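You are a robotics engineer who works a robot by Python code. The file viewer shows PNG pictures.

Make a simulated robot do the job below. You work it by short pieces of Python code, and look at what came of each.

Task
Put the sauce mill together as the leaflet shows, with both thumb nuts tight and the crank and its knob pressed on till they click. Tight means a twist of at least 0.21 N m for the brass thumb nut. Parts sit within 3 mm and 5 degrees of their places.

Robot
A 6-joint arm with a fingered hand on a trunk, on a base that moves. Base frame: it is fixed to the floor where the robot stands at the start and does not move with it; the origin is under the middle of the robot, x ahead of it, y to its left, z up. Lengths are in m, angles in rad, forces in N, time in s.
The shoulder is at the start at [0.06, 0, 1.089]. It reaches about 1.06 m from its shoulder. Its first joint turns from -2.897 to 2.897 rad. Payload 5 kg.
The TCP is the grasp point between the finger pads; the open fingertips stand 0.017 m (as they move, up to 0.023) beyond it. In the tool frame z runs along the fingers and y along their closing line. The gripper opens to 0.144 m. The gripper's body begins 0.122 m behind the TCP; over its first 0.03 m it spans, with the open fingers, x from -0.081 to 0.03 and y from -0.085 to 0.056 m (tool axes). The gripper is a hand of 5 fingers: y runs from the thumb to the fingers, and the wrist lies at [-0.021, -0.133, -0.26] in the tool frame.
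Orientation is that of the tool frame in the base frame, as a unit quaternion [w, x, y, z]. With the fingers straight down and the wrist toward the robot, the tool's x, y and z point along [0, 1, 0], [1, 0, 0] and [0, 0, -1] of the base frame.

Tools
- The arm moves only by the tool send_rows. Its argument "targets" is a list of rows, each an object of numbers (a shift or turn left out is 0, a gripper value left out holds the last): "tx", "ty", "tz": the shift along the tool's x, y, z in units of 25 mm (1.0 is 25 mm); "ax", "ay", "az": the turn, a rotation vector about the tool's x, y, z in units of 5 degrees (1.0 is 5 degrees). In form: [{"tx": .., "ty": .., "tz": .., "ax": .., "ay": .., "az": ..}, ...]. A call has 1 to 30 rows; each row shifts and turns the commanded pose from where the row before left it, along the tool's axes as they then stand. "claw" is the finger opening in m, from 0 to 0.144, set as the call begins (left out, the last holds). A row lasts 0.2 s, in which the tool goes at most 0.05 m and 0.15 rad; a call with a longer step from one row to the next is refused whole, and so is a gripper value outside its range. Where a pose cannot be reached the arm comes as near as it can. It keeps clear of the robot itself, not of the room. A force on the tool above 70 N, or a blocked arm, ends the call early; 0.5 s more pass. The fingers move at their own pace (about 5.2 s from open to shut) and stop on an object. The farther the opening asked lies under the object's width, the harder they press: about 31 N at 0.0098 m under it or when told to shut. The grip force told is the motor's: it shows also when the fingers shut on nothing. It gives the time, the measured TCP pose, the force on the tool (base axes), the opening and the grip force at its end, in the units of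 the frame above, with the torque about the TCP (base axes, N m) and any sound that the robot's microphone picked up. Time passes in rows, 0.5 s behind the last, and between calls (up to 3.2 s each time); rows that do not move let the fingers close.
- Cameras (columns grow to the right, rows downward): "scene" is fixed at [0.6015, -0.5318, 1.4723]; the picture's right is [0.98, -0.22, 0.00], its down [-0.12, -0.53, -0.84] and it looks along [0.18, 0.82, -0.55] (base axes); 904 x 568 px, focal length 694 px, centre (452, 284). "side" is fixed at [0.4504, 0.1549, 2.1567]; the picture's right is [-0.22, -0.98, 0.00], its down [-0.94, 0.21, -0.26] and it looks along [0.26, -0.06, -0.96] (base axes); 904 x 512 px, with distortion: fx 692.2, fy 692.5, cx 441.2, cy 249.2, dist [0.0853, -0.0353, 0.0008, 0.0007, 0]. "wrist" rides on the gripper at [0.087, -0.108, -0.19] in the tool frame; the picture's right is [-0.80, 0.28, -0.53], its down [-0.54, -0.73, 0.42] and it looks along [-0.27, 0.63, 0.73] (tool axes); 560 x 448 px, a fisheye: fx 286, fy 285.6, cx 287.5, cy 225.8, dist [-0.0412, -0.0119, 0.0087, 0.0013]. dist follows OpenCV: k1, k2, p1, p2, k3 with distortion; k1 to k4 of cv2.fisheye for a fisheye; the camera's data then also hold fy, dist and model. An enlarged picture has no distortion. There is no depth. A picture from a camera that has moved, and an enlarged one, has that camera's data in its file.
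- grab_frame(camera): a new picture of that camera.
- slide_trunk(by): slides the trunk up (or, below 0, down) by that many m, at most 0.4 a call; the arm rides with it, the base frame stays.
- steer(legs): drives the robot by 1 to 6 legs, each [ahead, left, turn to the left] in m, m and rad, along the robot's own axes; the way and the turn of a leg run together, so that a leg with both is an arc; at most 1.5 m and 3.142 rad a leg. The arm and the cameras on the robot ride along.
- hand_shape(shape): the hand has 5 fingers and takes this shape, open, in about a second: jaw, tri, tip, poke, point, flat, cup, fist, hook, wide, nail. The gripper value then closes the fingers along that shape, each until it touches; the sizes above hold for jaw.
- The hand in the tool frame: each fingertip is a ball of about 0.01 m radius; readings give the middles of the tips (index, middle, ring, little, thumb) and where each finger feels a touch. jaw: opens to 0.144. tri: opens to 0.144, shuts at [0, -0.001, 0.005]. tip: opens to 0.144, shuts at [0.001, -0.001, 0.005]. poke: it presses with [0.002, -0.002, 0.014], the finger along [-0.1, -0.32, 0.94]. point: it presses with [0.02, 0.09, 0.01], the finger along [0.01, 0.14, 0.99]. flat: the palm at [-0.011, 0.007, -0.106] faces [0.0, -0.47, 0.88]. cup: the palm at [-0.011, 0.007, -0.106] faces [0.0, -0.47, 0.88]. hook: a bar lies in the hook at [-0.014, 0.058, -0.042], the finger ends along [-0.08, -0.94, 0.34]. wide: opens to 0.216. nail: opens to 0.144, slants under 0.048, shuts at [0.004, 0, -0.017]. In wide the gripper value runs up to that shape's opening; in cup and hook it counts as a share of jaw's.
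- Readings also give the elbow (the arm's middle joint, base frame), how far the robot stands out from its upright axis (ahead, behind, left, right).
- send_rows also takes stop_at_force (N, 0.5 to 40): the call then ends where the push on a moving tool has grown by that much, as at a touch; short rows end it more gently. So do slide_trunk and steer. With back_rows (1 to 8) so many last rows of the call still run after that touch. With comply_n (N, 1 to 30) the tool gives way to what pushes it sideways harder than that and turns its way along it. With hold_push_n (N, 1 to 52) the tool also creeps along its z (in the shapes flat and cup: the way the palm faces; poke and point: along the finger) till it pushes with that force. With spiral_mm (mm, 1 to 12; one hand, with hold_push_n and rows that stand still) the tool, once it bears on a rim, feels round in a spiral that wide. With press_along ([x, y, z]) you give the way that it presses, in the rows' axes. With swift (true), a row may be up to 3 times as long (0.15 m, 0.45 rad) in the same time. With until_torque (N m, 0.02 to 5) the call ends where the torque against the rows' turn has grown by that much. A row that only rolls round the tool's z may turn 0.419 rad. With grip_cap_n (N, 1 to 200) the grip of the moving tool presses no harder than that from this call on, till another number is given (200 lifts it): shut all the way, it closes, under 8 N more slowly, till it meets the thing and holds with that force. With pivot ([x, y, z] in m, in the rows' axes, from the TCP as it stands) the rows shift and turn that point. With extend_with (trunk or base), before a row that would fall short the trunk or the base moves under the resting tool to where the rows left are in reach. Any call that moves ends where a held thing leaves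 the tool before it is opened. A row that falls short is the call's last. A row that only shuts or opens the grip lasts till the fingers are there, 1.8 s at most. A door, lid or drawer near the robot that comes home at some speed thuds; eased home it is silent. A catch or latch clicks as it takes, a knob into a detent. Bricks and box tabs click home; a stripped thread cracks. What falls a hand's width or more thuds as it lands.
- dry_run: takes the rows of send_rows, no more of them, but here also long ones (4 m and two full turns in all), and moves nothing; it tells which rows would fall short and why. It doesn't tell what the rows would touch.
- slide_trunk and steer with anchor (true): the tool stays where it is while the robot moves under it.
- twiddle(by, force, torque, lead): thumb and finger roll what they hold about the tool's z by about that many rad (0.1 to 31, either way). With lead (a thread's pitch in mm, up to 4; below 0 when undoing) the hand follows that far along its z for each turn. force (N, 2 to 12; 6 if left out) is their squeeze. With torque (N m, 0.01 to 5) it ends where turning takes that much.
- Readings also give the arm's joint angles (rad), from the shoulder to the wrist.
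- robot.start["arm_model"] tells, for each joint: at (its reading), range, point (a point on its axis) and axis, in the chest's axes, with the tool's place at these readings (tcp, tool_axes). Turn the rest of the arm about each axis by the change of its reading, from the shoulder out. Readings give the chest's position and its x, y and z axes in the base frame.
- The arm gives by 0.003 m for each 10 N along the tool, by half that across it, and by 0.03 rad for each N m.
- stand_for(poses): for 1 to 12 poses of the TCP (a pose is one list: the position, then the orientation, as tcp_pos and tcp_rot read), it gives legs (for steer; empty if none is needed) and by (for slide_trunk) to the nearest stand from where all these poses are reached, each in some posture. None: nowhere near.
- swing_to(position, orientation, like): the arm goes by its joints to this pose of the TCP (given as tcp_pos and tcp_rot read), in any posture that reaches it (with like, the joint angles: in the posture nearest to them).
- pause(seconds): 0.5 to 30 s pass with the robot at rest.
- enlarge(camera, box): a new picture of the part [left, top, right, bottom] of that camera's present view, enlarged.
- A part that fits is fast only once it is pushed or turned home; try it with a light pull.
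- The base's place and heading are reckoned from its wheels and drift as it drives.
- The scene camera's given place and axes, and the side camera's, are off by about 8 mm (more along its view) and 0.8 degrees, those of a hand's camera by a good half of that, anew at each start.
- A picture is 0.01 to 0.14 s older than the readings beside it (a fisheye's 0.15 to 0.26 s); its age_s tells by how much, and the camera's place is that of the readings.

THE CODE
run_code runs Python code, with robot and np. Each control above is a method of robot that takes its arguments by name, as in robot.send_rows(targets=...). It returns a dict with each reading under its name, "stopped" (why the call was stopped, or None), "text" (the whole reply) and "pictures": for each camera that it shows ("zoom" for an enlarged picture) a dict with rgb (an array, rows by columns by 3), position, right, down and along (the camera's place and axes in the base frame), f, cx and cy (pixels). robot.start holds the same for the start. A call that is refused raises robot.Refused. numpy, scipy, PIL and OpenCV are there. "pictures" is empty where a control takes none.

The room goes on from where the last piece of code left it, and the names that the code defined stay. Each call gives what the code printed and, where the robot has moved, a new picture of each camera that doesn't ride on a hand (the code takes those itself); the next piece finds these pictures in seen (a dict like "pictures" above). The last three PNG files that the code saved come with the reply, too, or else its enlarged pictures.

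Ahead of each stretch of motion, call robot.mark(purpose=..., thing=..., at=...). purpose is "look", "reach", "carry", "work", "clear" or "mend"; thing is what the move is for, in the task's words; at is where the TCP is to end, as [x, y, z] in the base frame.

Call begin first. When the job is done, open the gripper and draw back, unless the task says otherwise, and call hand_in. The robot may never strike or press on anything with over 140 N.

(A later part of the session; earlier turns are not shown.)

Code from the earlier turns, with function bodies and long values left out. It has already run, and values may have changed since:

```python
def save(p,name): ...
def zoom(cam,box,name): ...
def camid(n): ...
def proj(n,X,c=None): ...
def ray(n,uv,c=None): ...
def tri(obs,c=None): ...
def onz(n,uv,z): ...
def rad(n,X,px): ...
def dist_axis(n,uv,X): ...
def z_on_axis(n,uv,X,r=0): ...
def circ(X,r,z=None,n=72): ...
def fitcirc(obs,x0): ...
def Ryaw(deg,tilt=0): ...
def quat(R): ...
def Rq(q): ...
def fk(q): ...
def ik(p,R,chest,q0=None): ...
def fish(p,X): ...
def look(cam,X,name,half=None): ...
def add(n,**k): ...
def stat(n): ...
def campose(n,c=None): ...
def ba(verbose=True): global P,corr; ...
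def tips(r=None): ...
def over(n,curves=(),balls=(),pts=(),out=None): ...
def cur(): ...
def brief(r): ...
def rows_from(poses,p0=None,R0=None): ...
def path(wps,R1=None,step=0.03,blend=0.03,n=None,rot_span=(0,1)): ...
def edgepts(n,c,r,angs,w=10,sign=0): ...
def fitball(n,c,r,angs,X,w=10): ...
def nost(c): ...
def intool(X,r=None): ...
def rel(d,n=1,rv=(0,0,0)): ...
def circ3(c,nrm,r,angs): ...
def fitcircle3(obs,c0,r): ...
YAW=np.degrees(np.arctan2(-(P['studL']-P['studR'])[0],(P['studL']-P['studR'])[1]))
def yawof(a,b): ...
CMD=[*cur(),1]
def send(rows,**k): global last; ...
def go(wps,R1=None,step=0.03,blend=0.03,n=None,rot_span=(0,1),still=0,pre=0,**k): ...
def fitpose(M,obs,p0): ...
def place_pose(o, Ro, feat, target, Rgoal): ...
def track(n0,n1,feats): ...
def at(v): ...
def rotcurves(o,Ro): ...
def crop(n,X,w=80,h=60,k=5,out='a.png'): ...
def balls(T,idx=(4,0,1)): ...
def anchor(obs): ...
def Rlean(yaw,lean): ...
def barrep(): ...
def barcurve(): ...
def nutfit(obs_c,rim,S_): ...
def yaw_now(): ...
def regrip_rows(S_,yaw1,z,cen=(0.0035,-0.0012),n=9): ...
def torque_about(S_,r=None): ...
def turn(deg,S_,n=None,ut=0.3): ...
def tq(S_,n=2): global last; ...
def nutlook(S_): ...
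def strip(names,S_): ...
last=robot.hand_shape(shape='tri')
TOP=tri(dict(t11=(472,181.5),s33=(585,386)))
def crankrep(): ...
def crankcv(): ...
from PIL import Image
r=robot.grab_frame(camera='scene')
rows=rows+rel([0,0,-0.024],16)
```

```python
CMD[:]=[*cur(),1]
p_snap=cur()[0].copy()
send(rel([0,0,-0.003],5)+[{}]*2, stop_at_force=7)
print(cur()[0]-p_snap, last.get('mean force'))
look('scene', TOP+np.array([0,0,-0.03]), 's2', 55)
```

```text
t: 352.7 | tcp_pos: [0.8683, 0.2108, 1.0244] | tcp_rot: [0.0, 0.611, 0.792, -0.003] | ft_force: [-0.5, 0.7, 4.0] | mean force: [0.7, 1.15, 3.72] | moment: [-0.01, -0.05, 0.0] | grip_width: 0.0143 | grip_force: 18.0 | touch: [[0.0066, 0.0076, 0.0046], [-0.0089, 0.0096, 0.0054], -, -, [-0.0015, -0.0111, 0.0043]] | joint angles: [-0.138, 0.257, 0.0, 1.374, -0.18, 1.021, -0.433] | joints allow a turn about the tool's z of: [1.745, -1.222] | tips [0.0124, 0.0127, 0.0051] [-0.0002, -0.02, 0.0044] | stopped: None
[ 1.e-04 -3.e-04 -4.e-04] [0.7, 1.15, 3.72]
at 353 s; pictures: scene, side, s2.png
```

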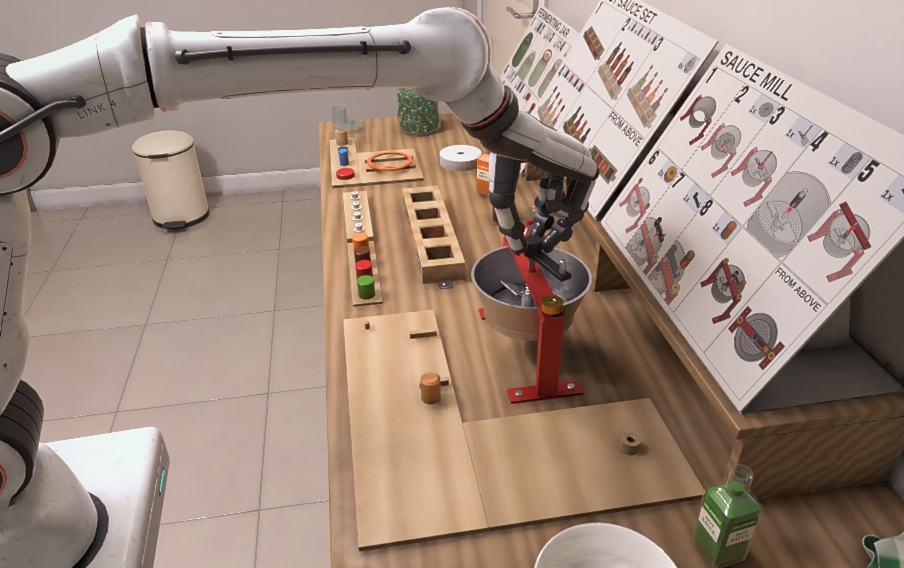

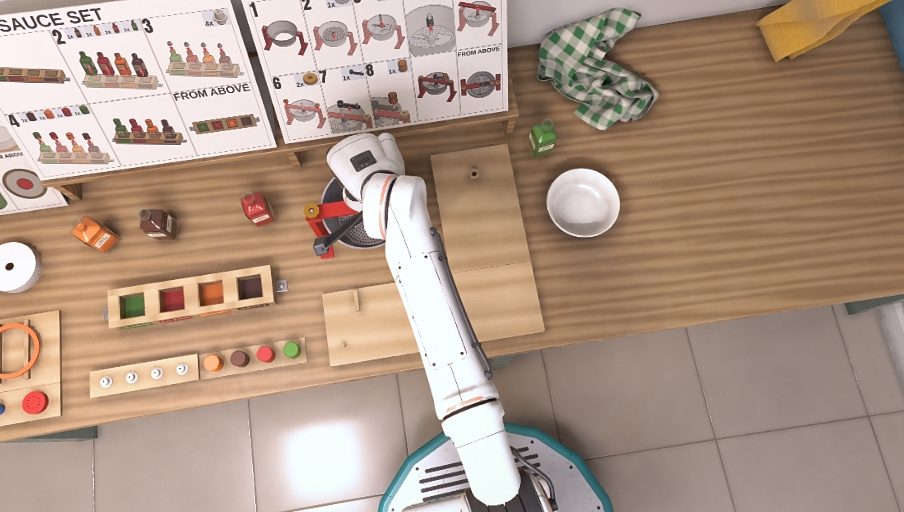

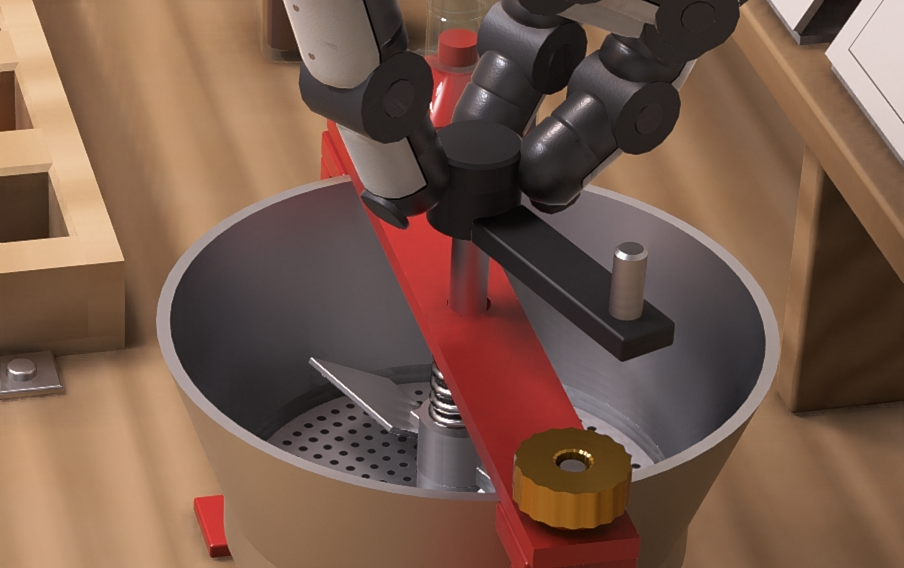

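```python
send(rel([0,0,0.0065],5)+[{}]*2)
print(cur()[0]-p_snap, last.get('mean force'))
look('scene', TOP+np.array([0,0,-0.03]), 's3', 55)
```

```text
t: 354.2 | tcp_pos: [0.8693, 0.2117, 1.0253] | tcp_rot: [-0.002, 0.61, 0.792, -0.005] | ft_force: [-0.1, 0.9, -10.5] | mean force: [-0.52, 1.2, -8.92] | moment: [0.0, -0.06, -0.04] | grip_width: 0.0139 | grip_force: 18.4 | touch: [[0.0072, 0.0085, 0.0057], [-0.0093, 0.0091, 0.0049], -, -, [-0.0021, -0.0128, 0.0044]] | joint angles: [-0.138, 0.26, 0.0, 1.363, -0.185, 1.033, -0.436] | joints allow a turn about the tool's z of: [1.745, -1.222] | tips [0.0124, 0.0127, 0.0051] [-0.0002, -0.02, 0.0044] | stopped: None
[0.0011 0.0006 0.0005] [-0.52, 1.2, -8.92]
at 354 s; pictures: scene, side, s3.png
```

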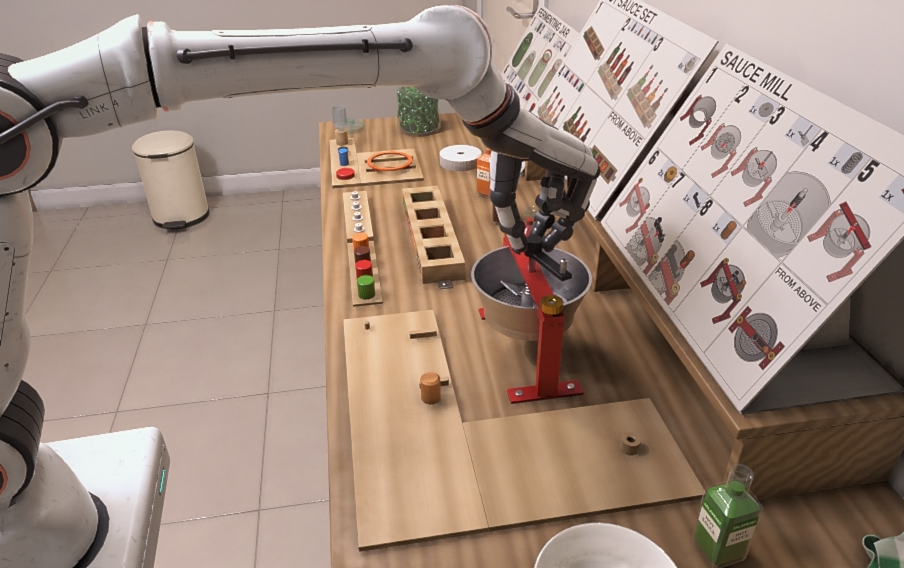

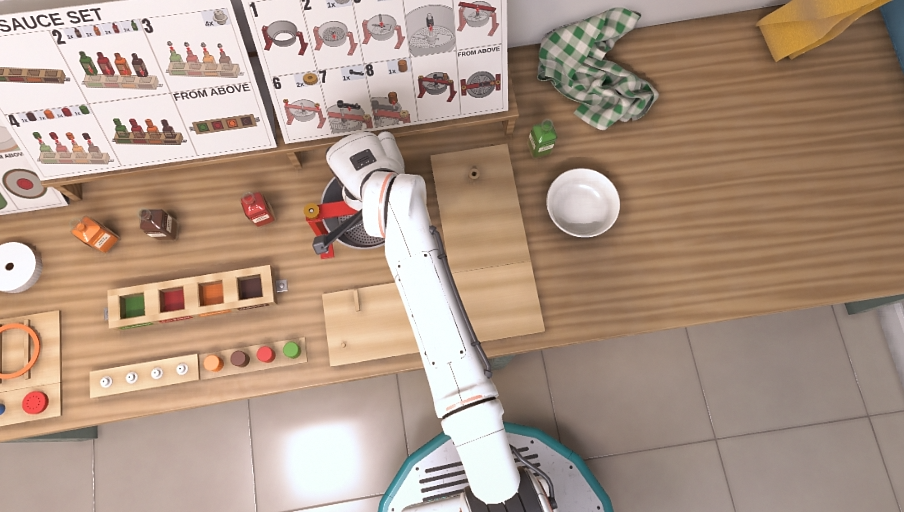

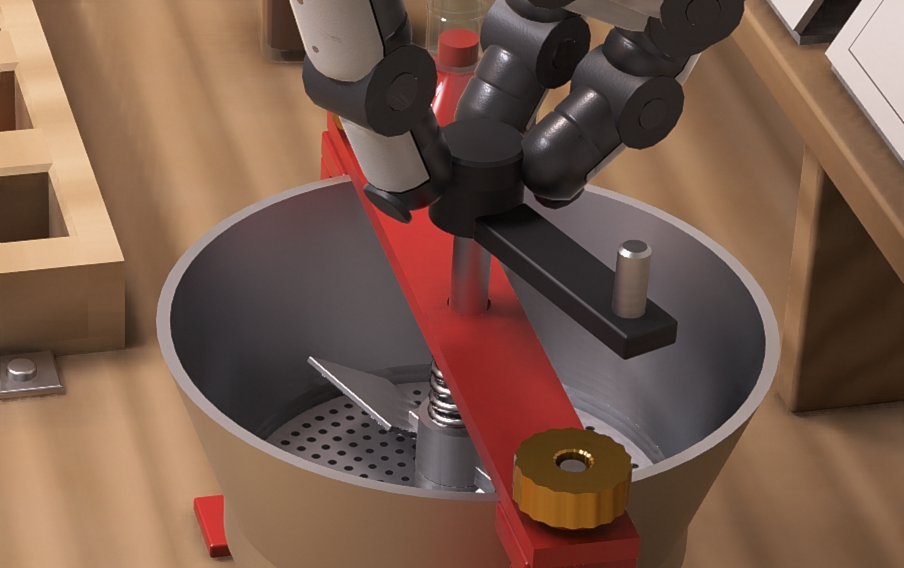

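```python
zh=1.0468-0.0212
h=onz('s2',(480,142),zh); pn=onz('s2',(630,249),zh+0.0032)
print(h,pn,np.linalg.norm((pn-h)[:2]), np.degrees(np.arctan2((pn-h)[0],-(pn-h)[1])))
h=onz('s3',(483,141),zh); pn=onz('s3',(634,246),zh+0.0032)
print(h,pn,np.linalg.norm((pn-h)[:2]), np.degrees(np.arctan2((pn-h)[0],-(pn-h)[1])))
print(yaw_now(), YAW, intool(h), CMD)
```

```text
[0.86822933 0.20825663 1.0256    ] [0.8849521  0.14570653 1.0288    ] 0.0647469328938327 14.967964508356108
[0.86911943 0.20855748 1.0256    ] [0.88634728 0.14677106 1.0288    ] 0.06414328811560062 15.58000757898762
14.792054678809944 -2.880225990389148 [-0.00299311 -0.00097996 -0.00028108] [array([0.86860609, 0.21120079, 1.02816666]), array([[-0.25482651,  0.96696515, -0.0064686 ],
       [ 0.96698116,  0.2547965 , -0.00511649],
       [-0.00329929, -0.00755883, -0.99996599]]), 3]
at 354 s; pictures: none, as the robot has not moved
```

```python
robot.mark(purpose='work', thing='crank', at=[0.8685,0.211,1.0248])
rows=[{'tz':0.0017/0.025},{'tz':0.0017/0.025}]+[{'az':18.2/5/7}]*7+[{}]*2
send(rows, pivot=[-0.001,-0.0005,0], until_torque=0.25)
print(yaw_now())
look('scene', TOP+np.array([0,0,-0.03]), 's3', 55); look('wrist', TOP+np.array([0,0,-0.05]), 'w1', 90)
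```

```text
t: 356.6 | tcp_pos: [0.8694, 0.2106, 1.0245] | tcp_rot: [0.002, 0.727, 0.686, -0.002] | ft_force: [0.8, -0.1, -3.3] | mean force: [0.47, 0.61, -3.41] | moment: [0.02, -0.04, -0.01] | grip_width: 0.0132 | grip_force: 18.0 | touch: [[0.0086, 0.0071, 0.0057], [-0.0091, 0.0093, 0.0049], -, -, [-0.0008, -0.0124, 0.0043]] | joint angles: [-0.213, 0.246, 0.0, 1.386, -0.489, 1.045, 0.066] | joints allow a turn about the tool's z of: [1.396, -1.571] | tips [0.0119, 0.0132, 0.0052] [-0.0005, -0.0215, 0.0035] | stopped: None
-3.3240611766729766
at 357 s; pictures: scene, side, s3.png, w1.png
```

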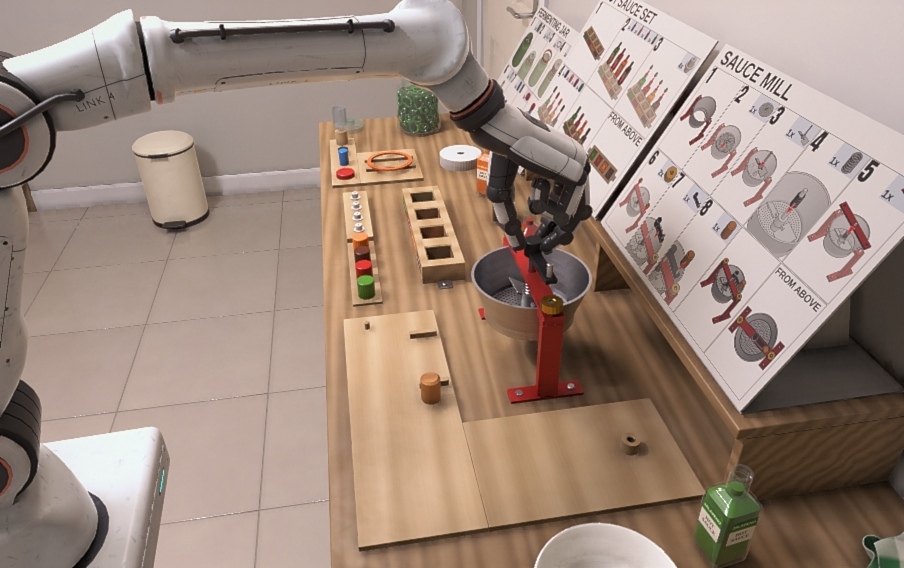

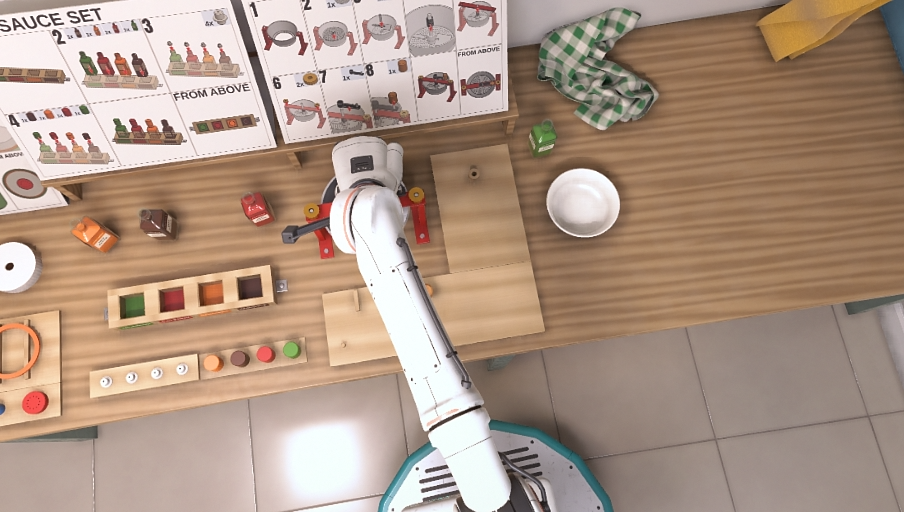

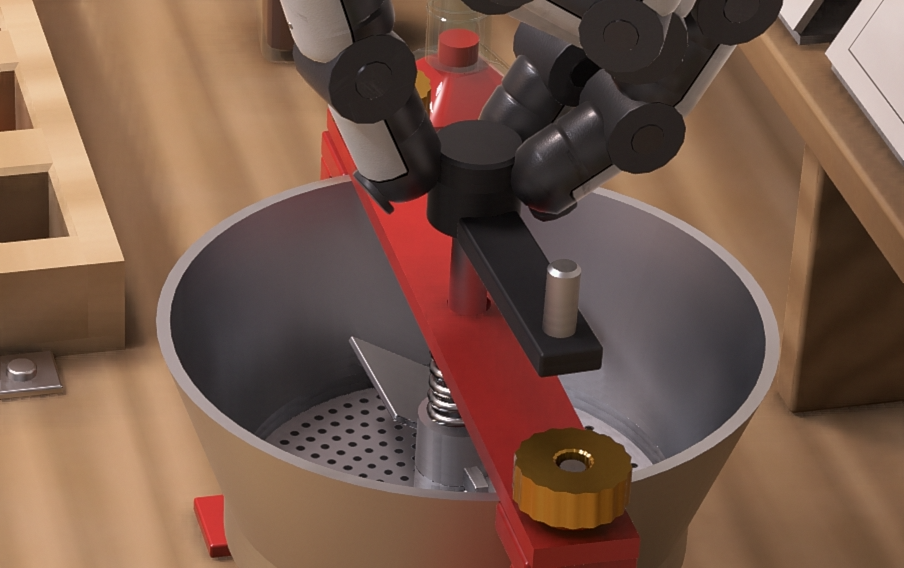

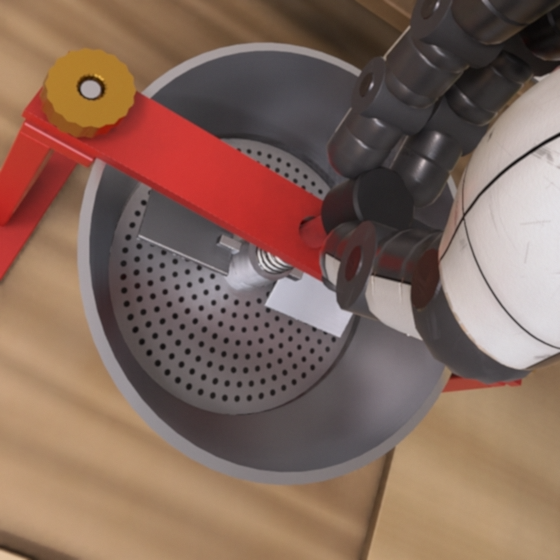

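```python
h=onz('s3',(479,142),zh); pn=onz('s3',(564,266),zh+0.0032)
print(h,pn,np.linalg.norm((pn-h)[:2]), np.degrees(np.arctan2((pn-h)[0],-(pn-h)[1])))
look('scene', P['knob']-np.array([0,0,0.015]), 's1', 30); look('side', P['knob'], 't1', 30); look('scene', pn, 's2', 25)
print(proj('s1',P['knob']), proj('t1',P['knob']))
```

```text
[0.86798536 0.20831702 1.0256    ] [0.86719962 0.14216101 1.0288    ] 0.06616067851322387 -0.6804762717233069
[506.9903519  171.25621693] [483.66310273 213.48226247]
at 357 s; pictures: s1.png, t1.png, s2.png
```

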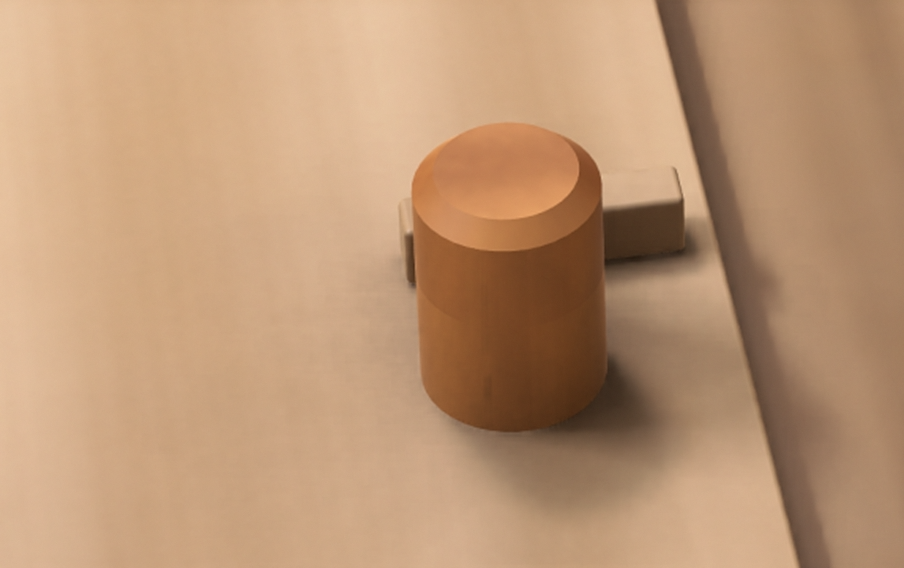

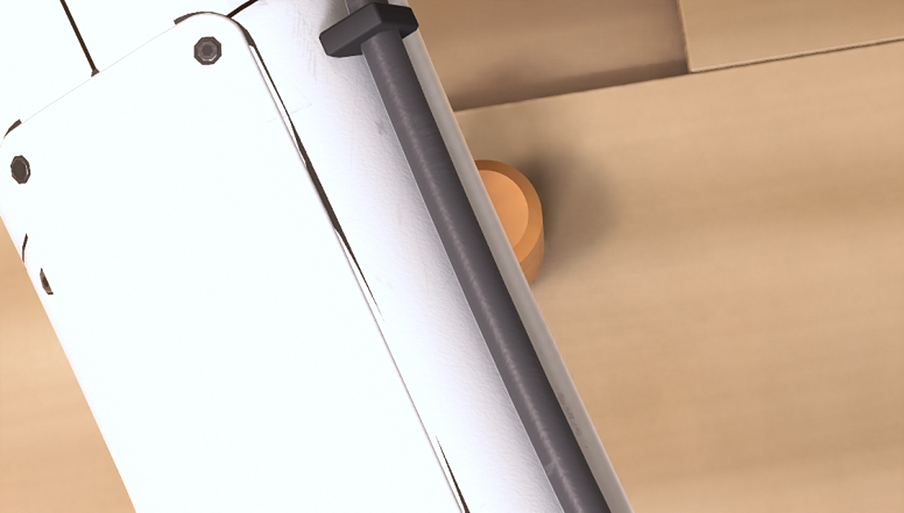

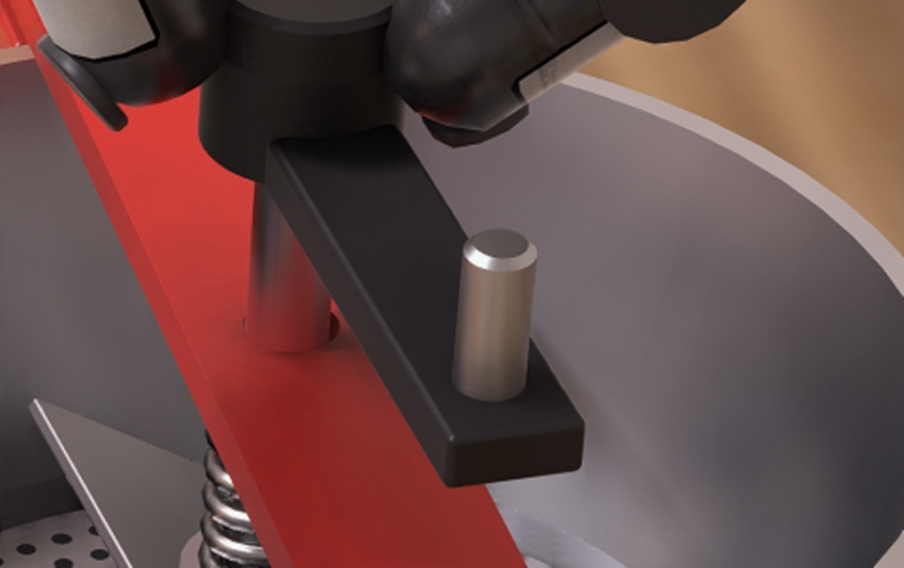

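```python
send([{'az':2.7/5/2,'tz':0.0005/0.025}]*2+[{}]*2, pivot=[-0.001,-0.0005,0])
print(yaw_now())
look('scene', TOP+np.array([0,-0.03,-0.01]), 's3', 40)
```

```text
t: 357.5 | tcp_pos: [0.8695, 0.2103, 1.0242] | tcp_rot: [0.001, 0.744, 0.668, -0.001] | ft_force: [-0.3, 0.3, -0.7] | mean force: [0.07, 0.65, -0.78] | moment: [0.02, -0.05, 0.0] | grip_width: 0.0133 | grip_force: 17.7 | touch: [[0.0081, 0.0069, 0.0056], [-0.0085, 0.009, 0.005], -, -, [-0.0008, -0.0125, 0.0043]] | joint angles: [-0.225, 0.248, 0.0, 1.386, -0.536, 1.058, 0.134] | joints allow a turn about the tool's z of: [1.396, -1.571] | tips [0.0119, 0.0132, 0.0052] [-0.0005, -0.0215, 0.0035] | stopped: None
-6.16185947021662
at 358 s; pictures: scene, side, s3.png
```

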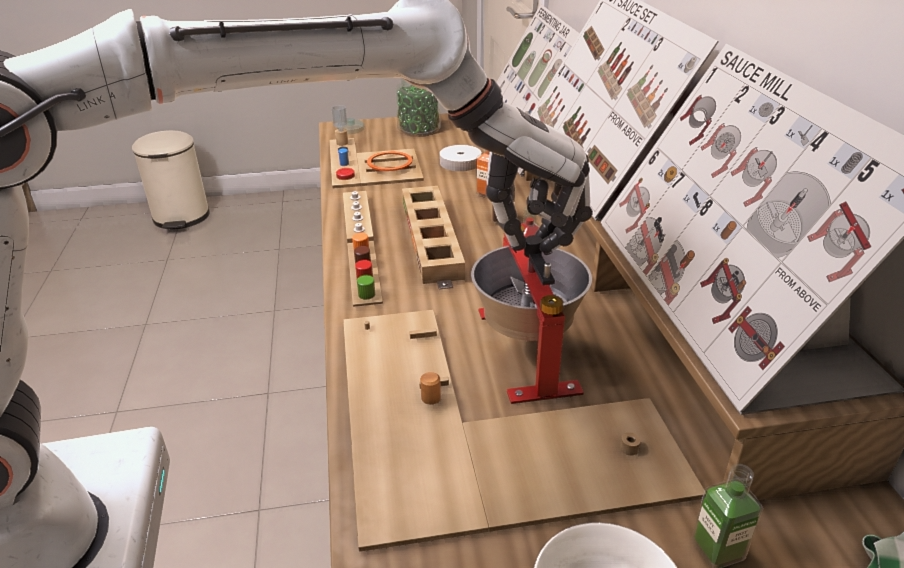

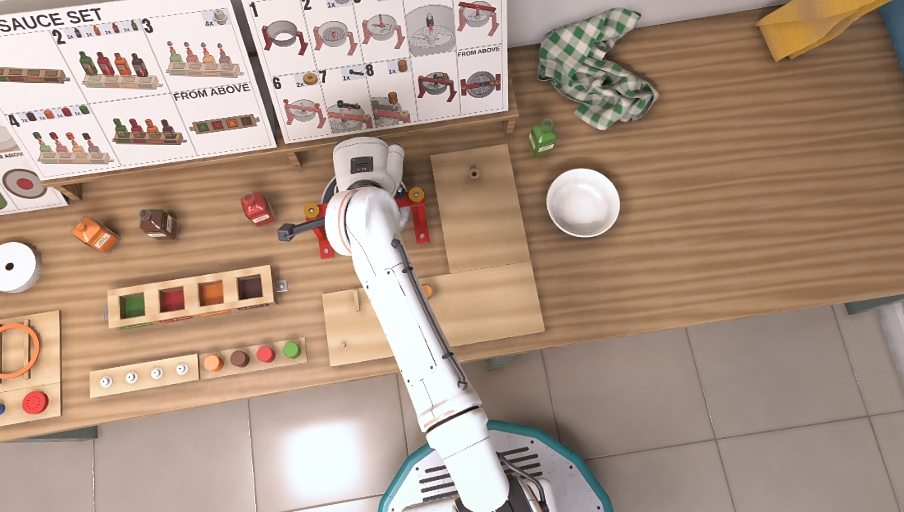

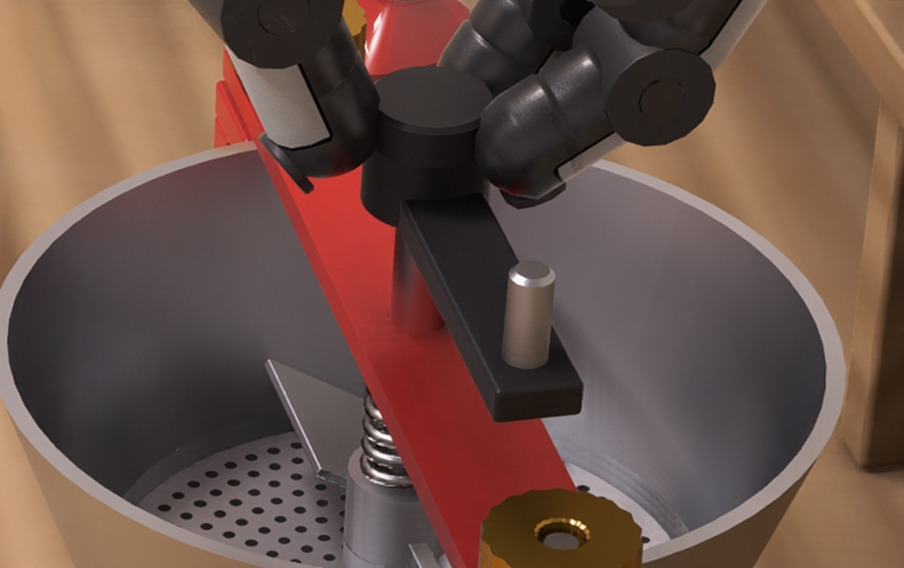

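```python
p,R=cur()
robot.mark(purpose='clear', thing='crank', at=[p[0],p[1],1.06])
send([{}]*3, claw=0.038, grip_cap_n=200)
CMD[:]=[*cur(),1]
K=np.array(P['knob'])
robot.mark(purpose='reach', thing='knob', at=[K[0],K[1],0.878])
go([[p[0],p[1],1.07],[K[0]+0.005,K[1]+0.003,1.055],[K[0],K[1],0.97],[K[0],K[1],0.915]], Ryaw(-8), step=0.022, still=2)
look('scene', K+np.array([0,0,0.01]), 's1', 50); look('wrist', K, 'w1', 70); look('scene', TOP+np.array([0,-0.03,-0.01]), 's3', 40)
```

```text
t: 359.6 | tcp_pos: [0.8694, 0.2101, 1.0241] | tcp_rot: [0.001, 0.744, 0.668, -0.002] | ft_force: [0.6, 0.6, -0.1] | mean force: [0.19, 0.17, 0.08] | moment: [0.0, -0.01, -0.01] | grip_width: 0.0373 | grip_force: 0.1 | joint angles: [-0.225, 0.25, 0.0, 1.382, -0.536, 1.061, 0.133] | joints allow a turn about the tool's z of: [1.396, -1.571] | tips [0.0125, 0.0289, 0.0061] [-0.0001, -0.0299, 0.0043] | stopped: None
t: 364.3 | tcp_pos: [0.713, 0.1356, 0.9167] | tcp_rot: [-0.002, 0.751, 0.66, 0.0] | ft_force: [0.1, -0.2, -0.4] | mean force: [-0.09, 0.01, -0.35] | moment: [0.01, -0.02, -0.01] | grip_width: 0.0373 | grip_force: 0.0 | joint angles: [-0.126, -0.18, 0.0, 2.131, -0.447, 0.674, 0.262] | joints allow a turn about the tool's z of: [3.665, 0.0] | tips [0.0125, 0.0289, 0.0061] [-0.0001, -0.0299, 0.0043] | stopped: None
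at 364 s; pictures: scene, side, s1.png, w1.png, s3.png
```

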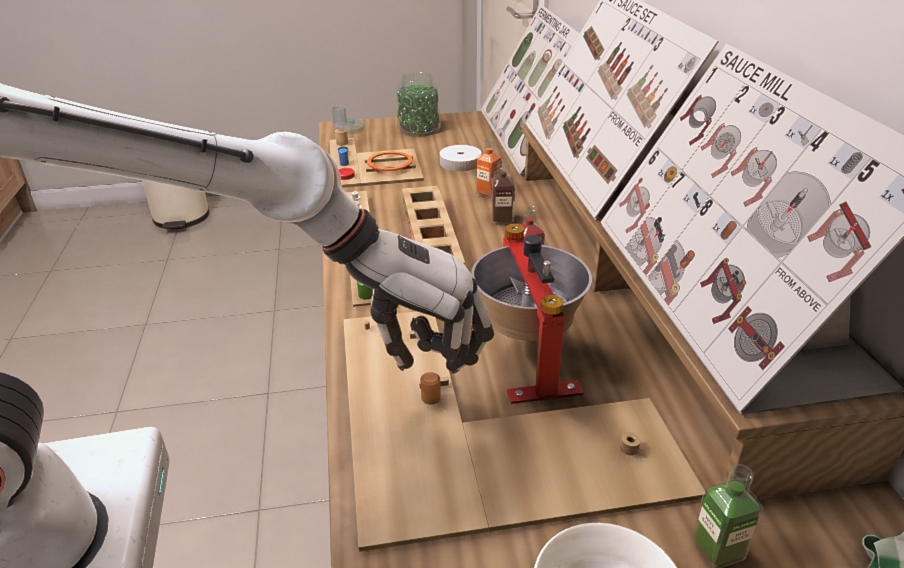

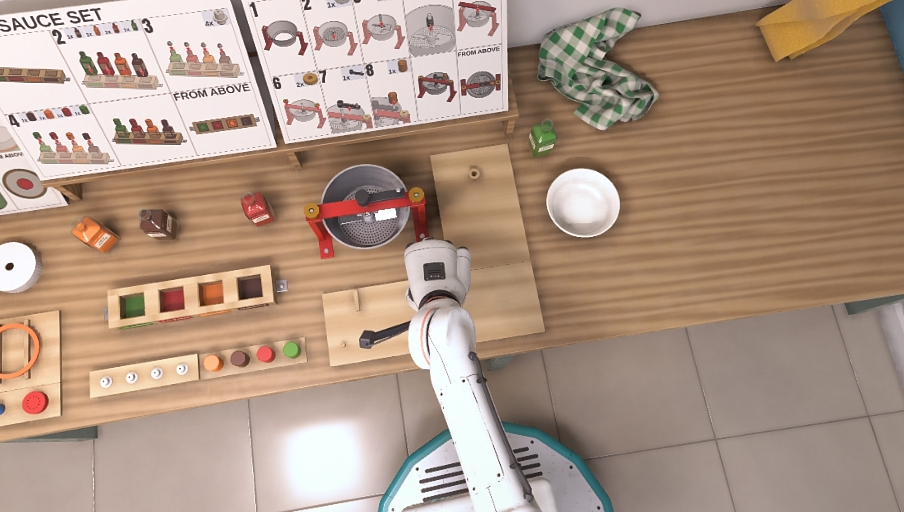

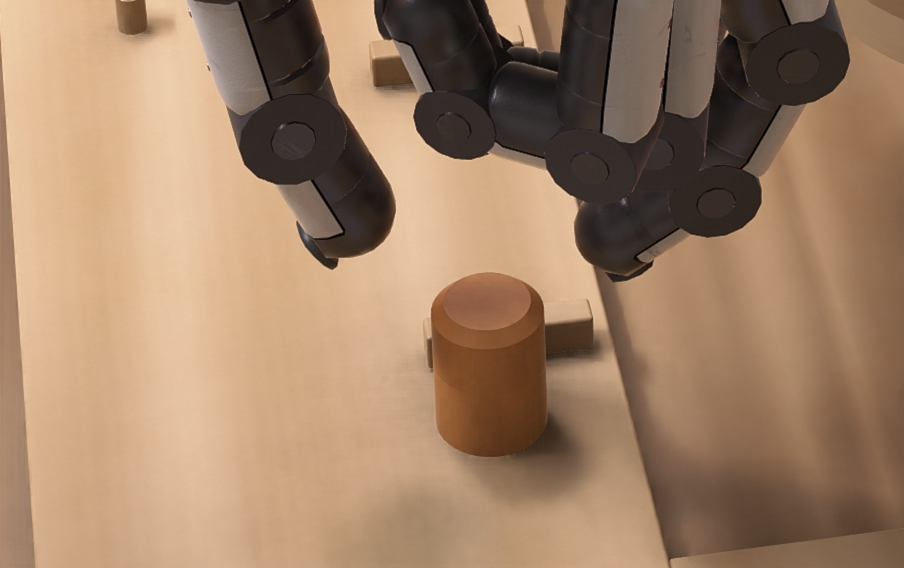

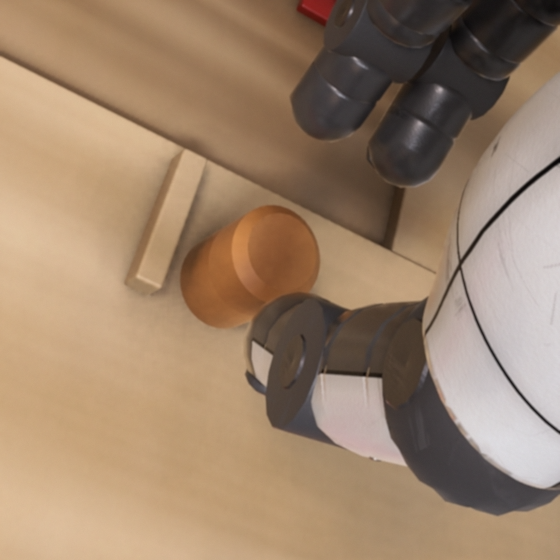

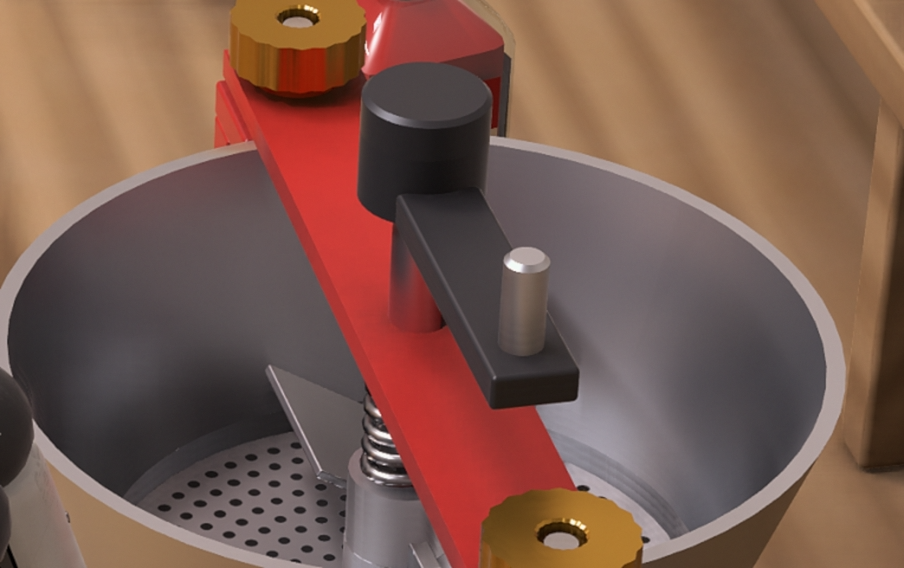

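```python
print('knob', tri({'s1':(487,300),'w1':(282,252)}), K, intool(K), proj('w1',K))
look('side', np.array([0.866,0.18,1.02]), 't3', 40)
look('scene', np.array([0.866,0.17,1.02]), 's4', 28)
r=robot.enlarge(camera='side', box=[320,50,510,140]); Image.fromarray(r['pictures']['zoom']['rgb']).save('a.png')
```

```text
knob [0.71195801 0.13553705 0.88378497] [0.71195615 0.13426048 0.88447883] [-0.00154761 -0.00076631  0.03221964] [287.54749934 252.83721724]
at 364 s; pictures: t3.png, s4.png, a.png
```

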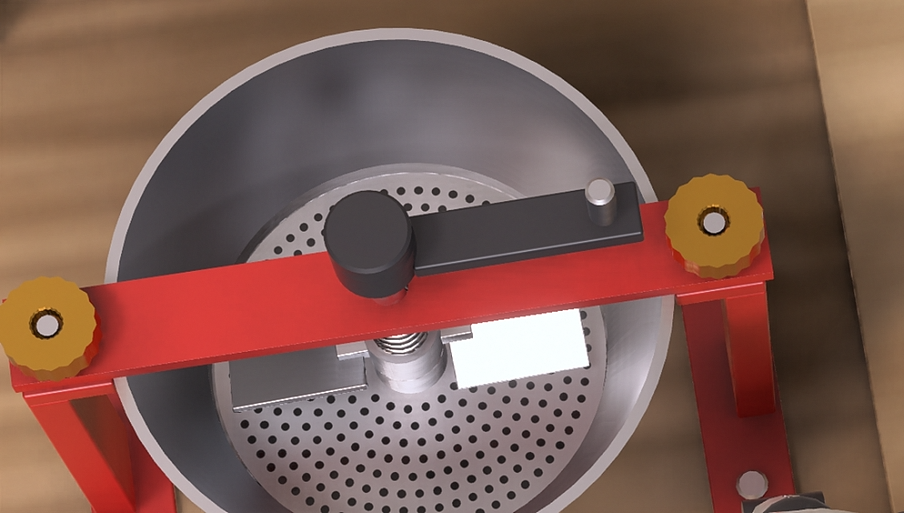

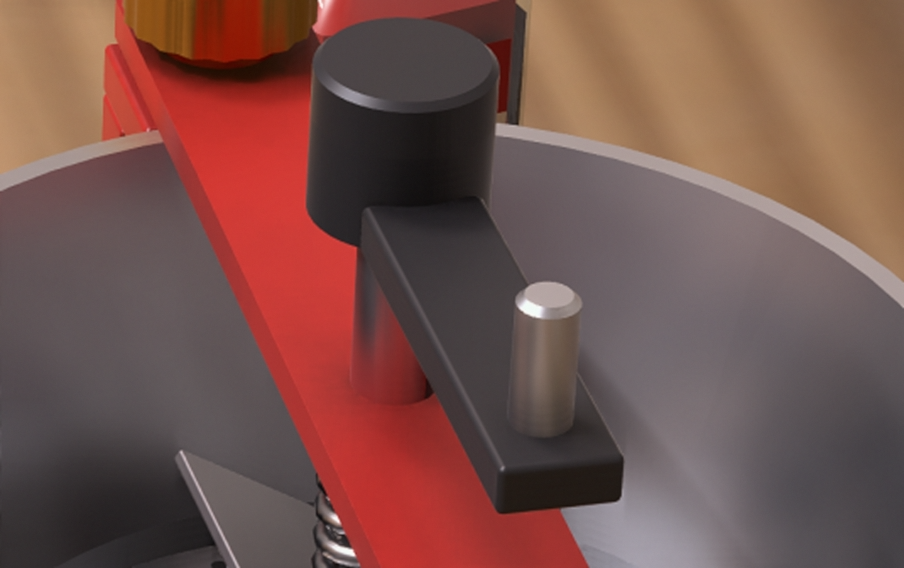

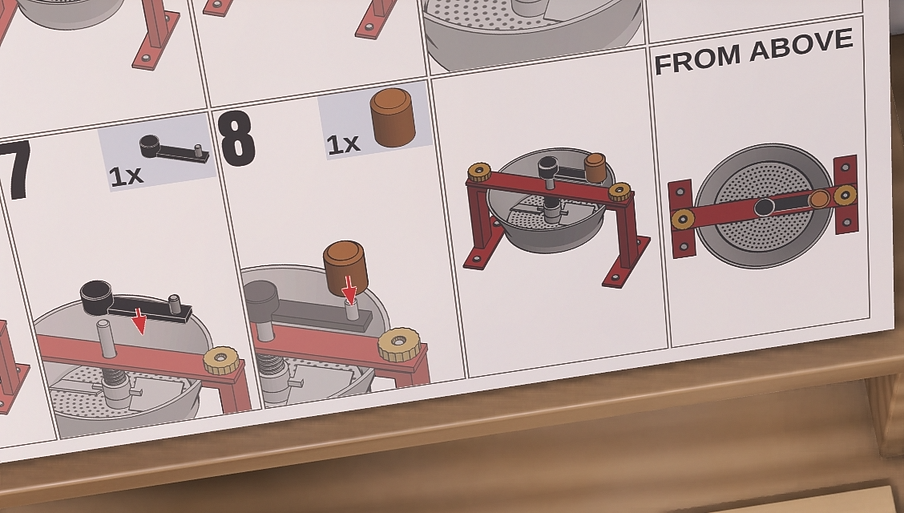

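```python
HUB=tri({'s4':(405,59),'t3':(367,229)}); PIN=tri({'s4':(549,294),'t3':(599.5,189)})
print(HUB,PIN,np.linalg.norm((PIN-HUB)[:2]), np.degrees(np.arctan2((PIN-HUB)[0],-(PIN-HUB)[1])))
CMD[:]=[*cur(),1]
go([[K[0],K[1]+0.0005,0.8785]], Ryaw(-7.5), step=0.012, still=2)
look('scene', K, 's1', 50)
```

```text
[0.86813988 0.21128909 1.02507789] [0.86527471 0.14756129 1.02810467] 0.06379218034009126 -2.5742547299909173
t: 366.0 | tcp_pos: [0.7107, 0.134, 0.8778] | tcp_rot: [0.002, 0.754, 0.656, 0.001] | ft_force: [-0.3, -0.2, 0.1] | mean force: [-0.21, 0.32, -0.1] | moment: [0.0, -0.01, 0.01] | grip_width: 0.0373 | grip_force: 0.1 | joint angles: [-0.127, -0.148, 0.0, 2.204, -0.487, 0.553, 0.379] | joints allow a turn about the tool's z of: [3.665, 0.0] | tips [0.0125, 0.0289, 0.0061] [-0.0001, -0.0299, 0.0043] | stopped: None
at 366 s; pictures: scene, side, s1.png
```

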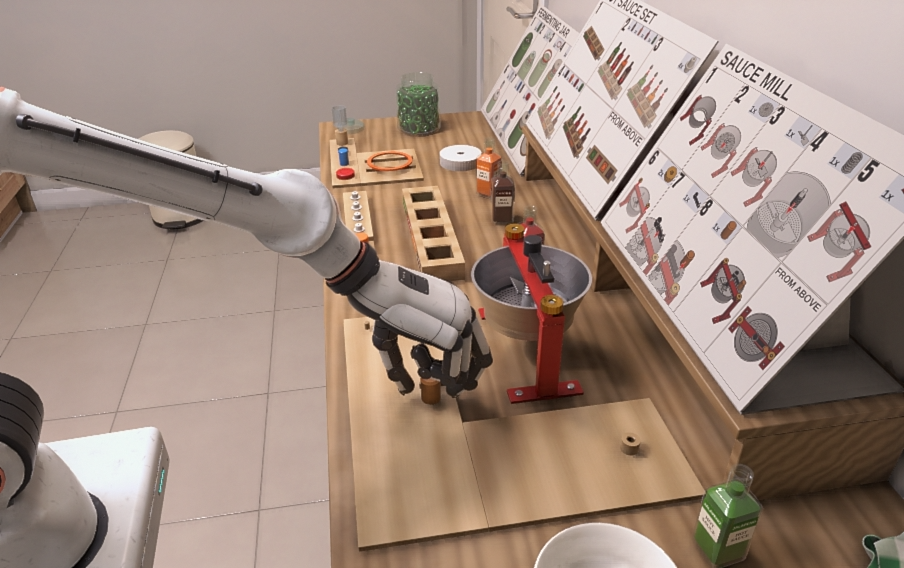

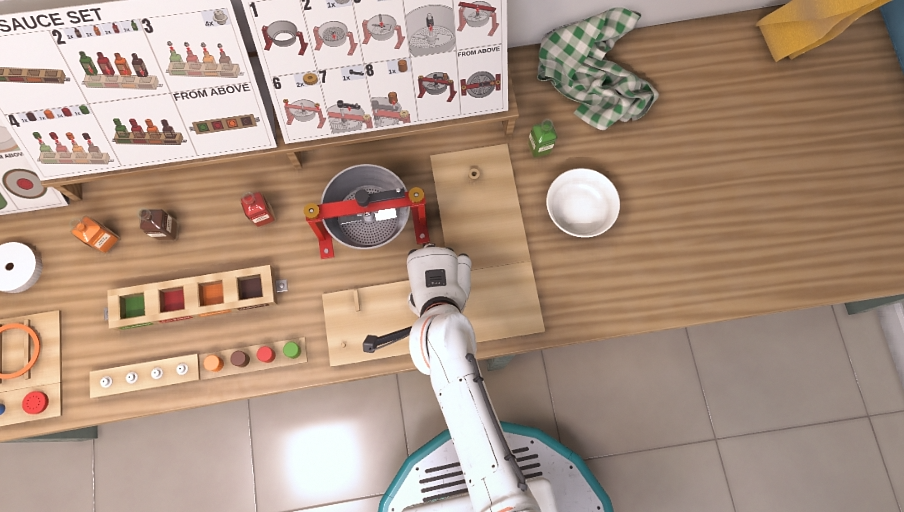

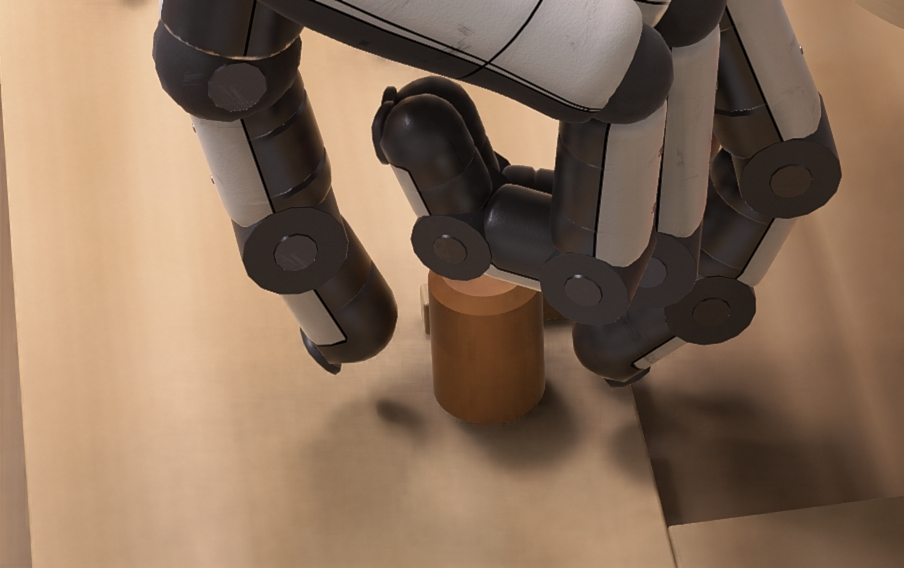

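```python
send([{}]*5, claw=0.0, grip_cap_n=18)
print(last['fingertips'])
look('scene', K-np.array([0,0,0.015]), 's1', 35); look('wrist', K-np.array([0,0,0.01]), 'w1', 50)
```

```text
t: 368.5 | tcp_pos: [0.7108, 0.134, 0.878] | tcp_rot: [0.001, 0.754, 0.657, 0.002] | ft_force: [-0.1, -0.1, 1.0] | mean force: [-0.02, 0.02, 0.21] | moment: [-0.01, 0.03, 0.04] | grip_width: 0.0157 | grip_force: 15.6 | touch: [[0.0094, 0.0129, 0.0066], [-0.0079, 0.0108, 0.005], -, -, [-0.0002, -0.011, 0.0036]] | joint angles: [-0.127, -0.148, 0.0, 2.204, -0.487, 0.553, 0.379] | joints allow a turn about the tool's z of: [3.665, 0.0] | tips [0.0137, 0.0172, 0.0056] [-0.0012, -0.02, 0.0038] | stopped: None
[[0.0137, 0.0172, 0.0056], [-0.0131, 0.0163, 0.0056], [-0.0357, -0.0071, -0.0926], [-0.0518, -0.0085, -0.0996], [-0.0012, -0.02, 0.0038]]
at 369 s; pictures: scene, side, s1.png, w1.png
```

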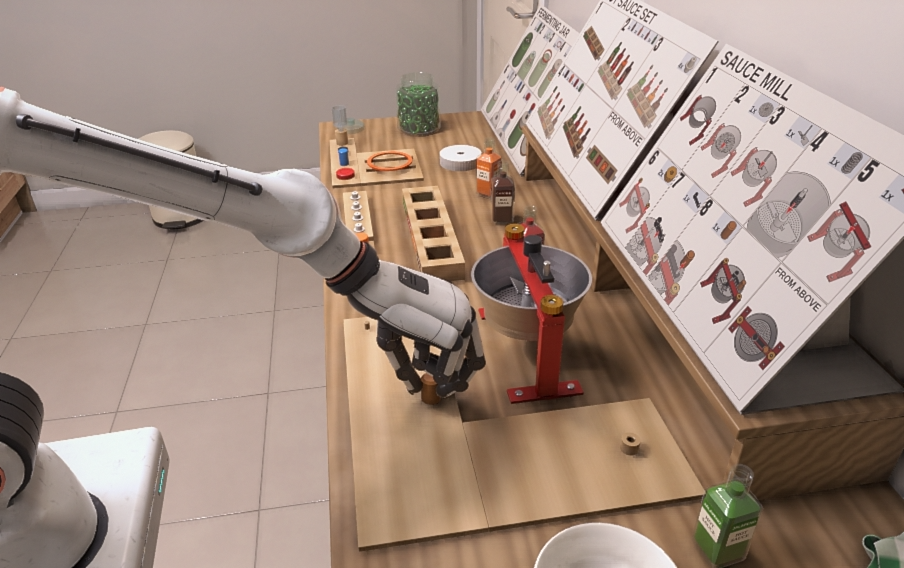

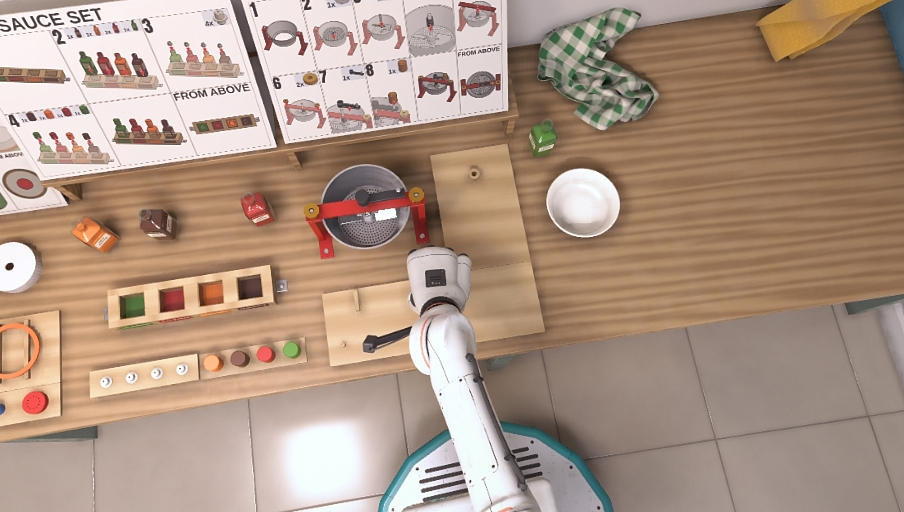

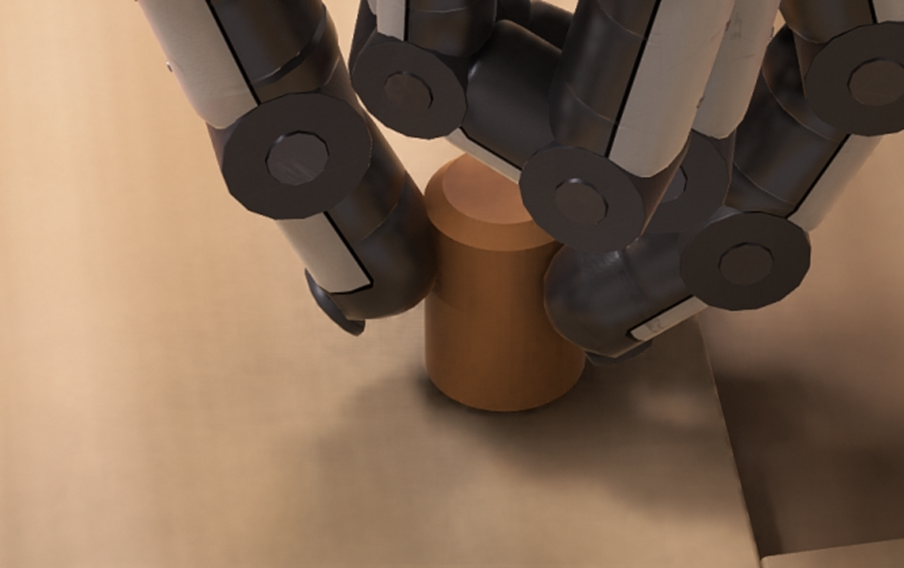

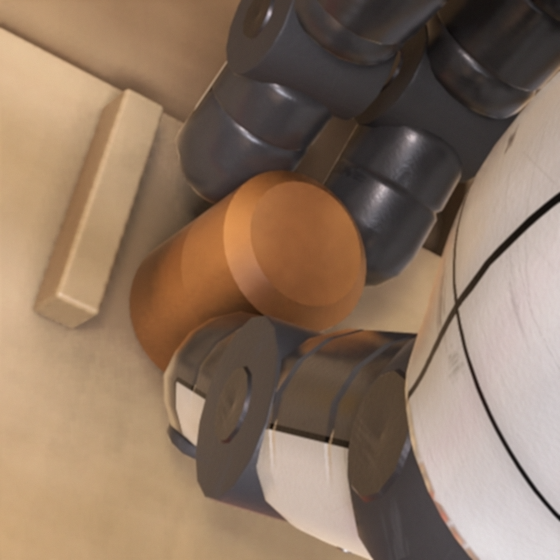

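```python
p,R=cur()
R1=Ryaw(8)
kt=np.array([0.0008,0.0018,0.0297])
T1=PIN+np.array([0,0,0.008])-R1@kt
robot.mark(purpose='carry', thing='knob', at=list(T1))
go([[p[0],p[1],0.98],[p[0]+0.01,p[1],1.085],[T1[0],T1[1],1.09],list(T1)], R1, step=0.022, rot_span=(0.4,0.95), still=2)
print(last['fingertips'])
look('scene', PIN+np.array([0,0,0.01]), 's1', 35); look('wrist', PIN+np.array([0,0,0.015]), 'w1', 50)
```

```text
t: 373.5 | tcp_pos: [0.8627, 0.1475, 1.0659] | tcp_rot: [-0.001, 0.657, 0.754, -0.001] | ft_force: [-0.7, -0.4, -0.1] | mean force: [-0.04, -0.01, -0.26] | moment: [0.01, -0.03, -0.02] | grip_width: 0.0148 | grip_force: 17.9 | touch: [[0.0085, 0.0126, 0.0058], [-0.0078, 0.0113, 0.0049], -, -, [0.0003, -0.0112, 0.0037]] | joint angles: [-0.045, 0.22, 0.0, 1.323, -0.234, 1.122, -0.421] | joints allow a turn about the tool's z of: [1.571, -1.222] | tips [0.0137, 0.0172, 0.0056] [-0.0001, -0.0202, 0.0039] | stopped: None
[[0.0137, 0.0172, 0.0056], [-0.0131, 0.0163, 0.0056], [-0.0355, -0.0056, -0.0932], [-0.0533, -0.0079, -0.0999], [-0.0001, -0.0202, 0.0039]]
at 374 s; pictures: scene, side, s1.png, w1.png
```

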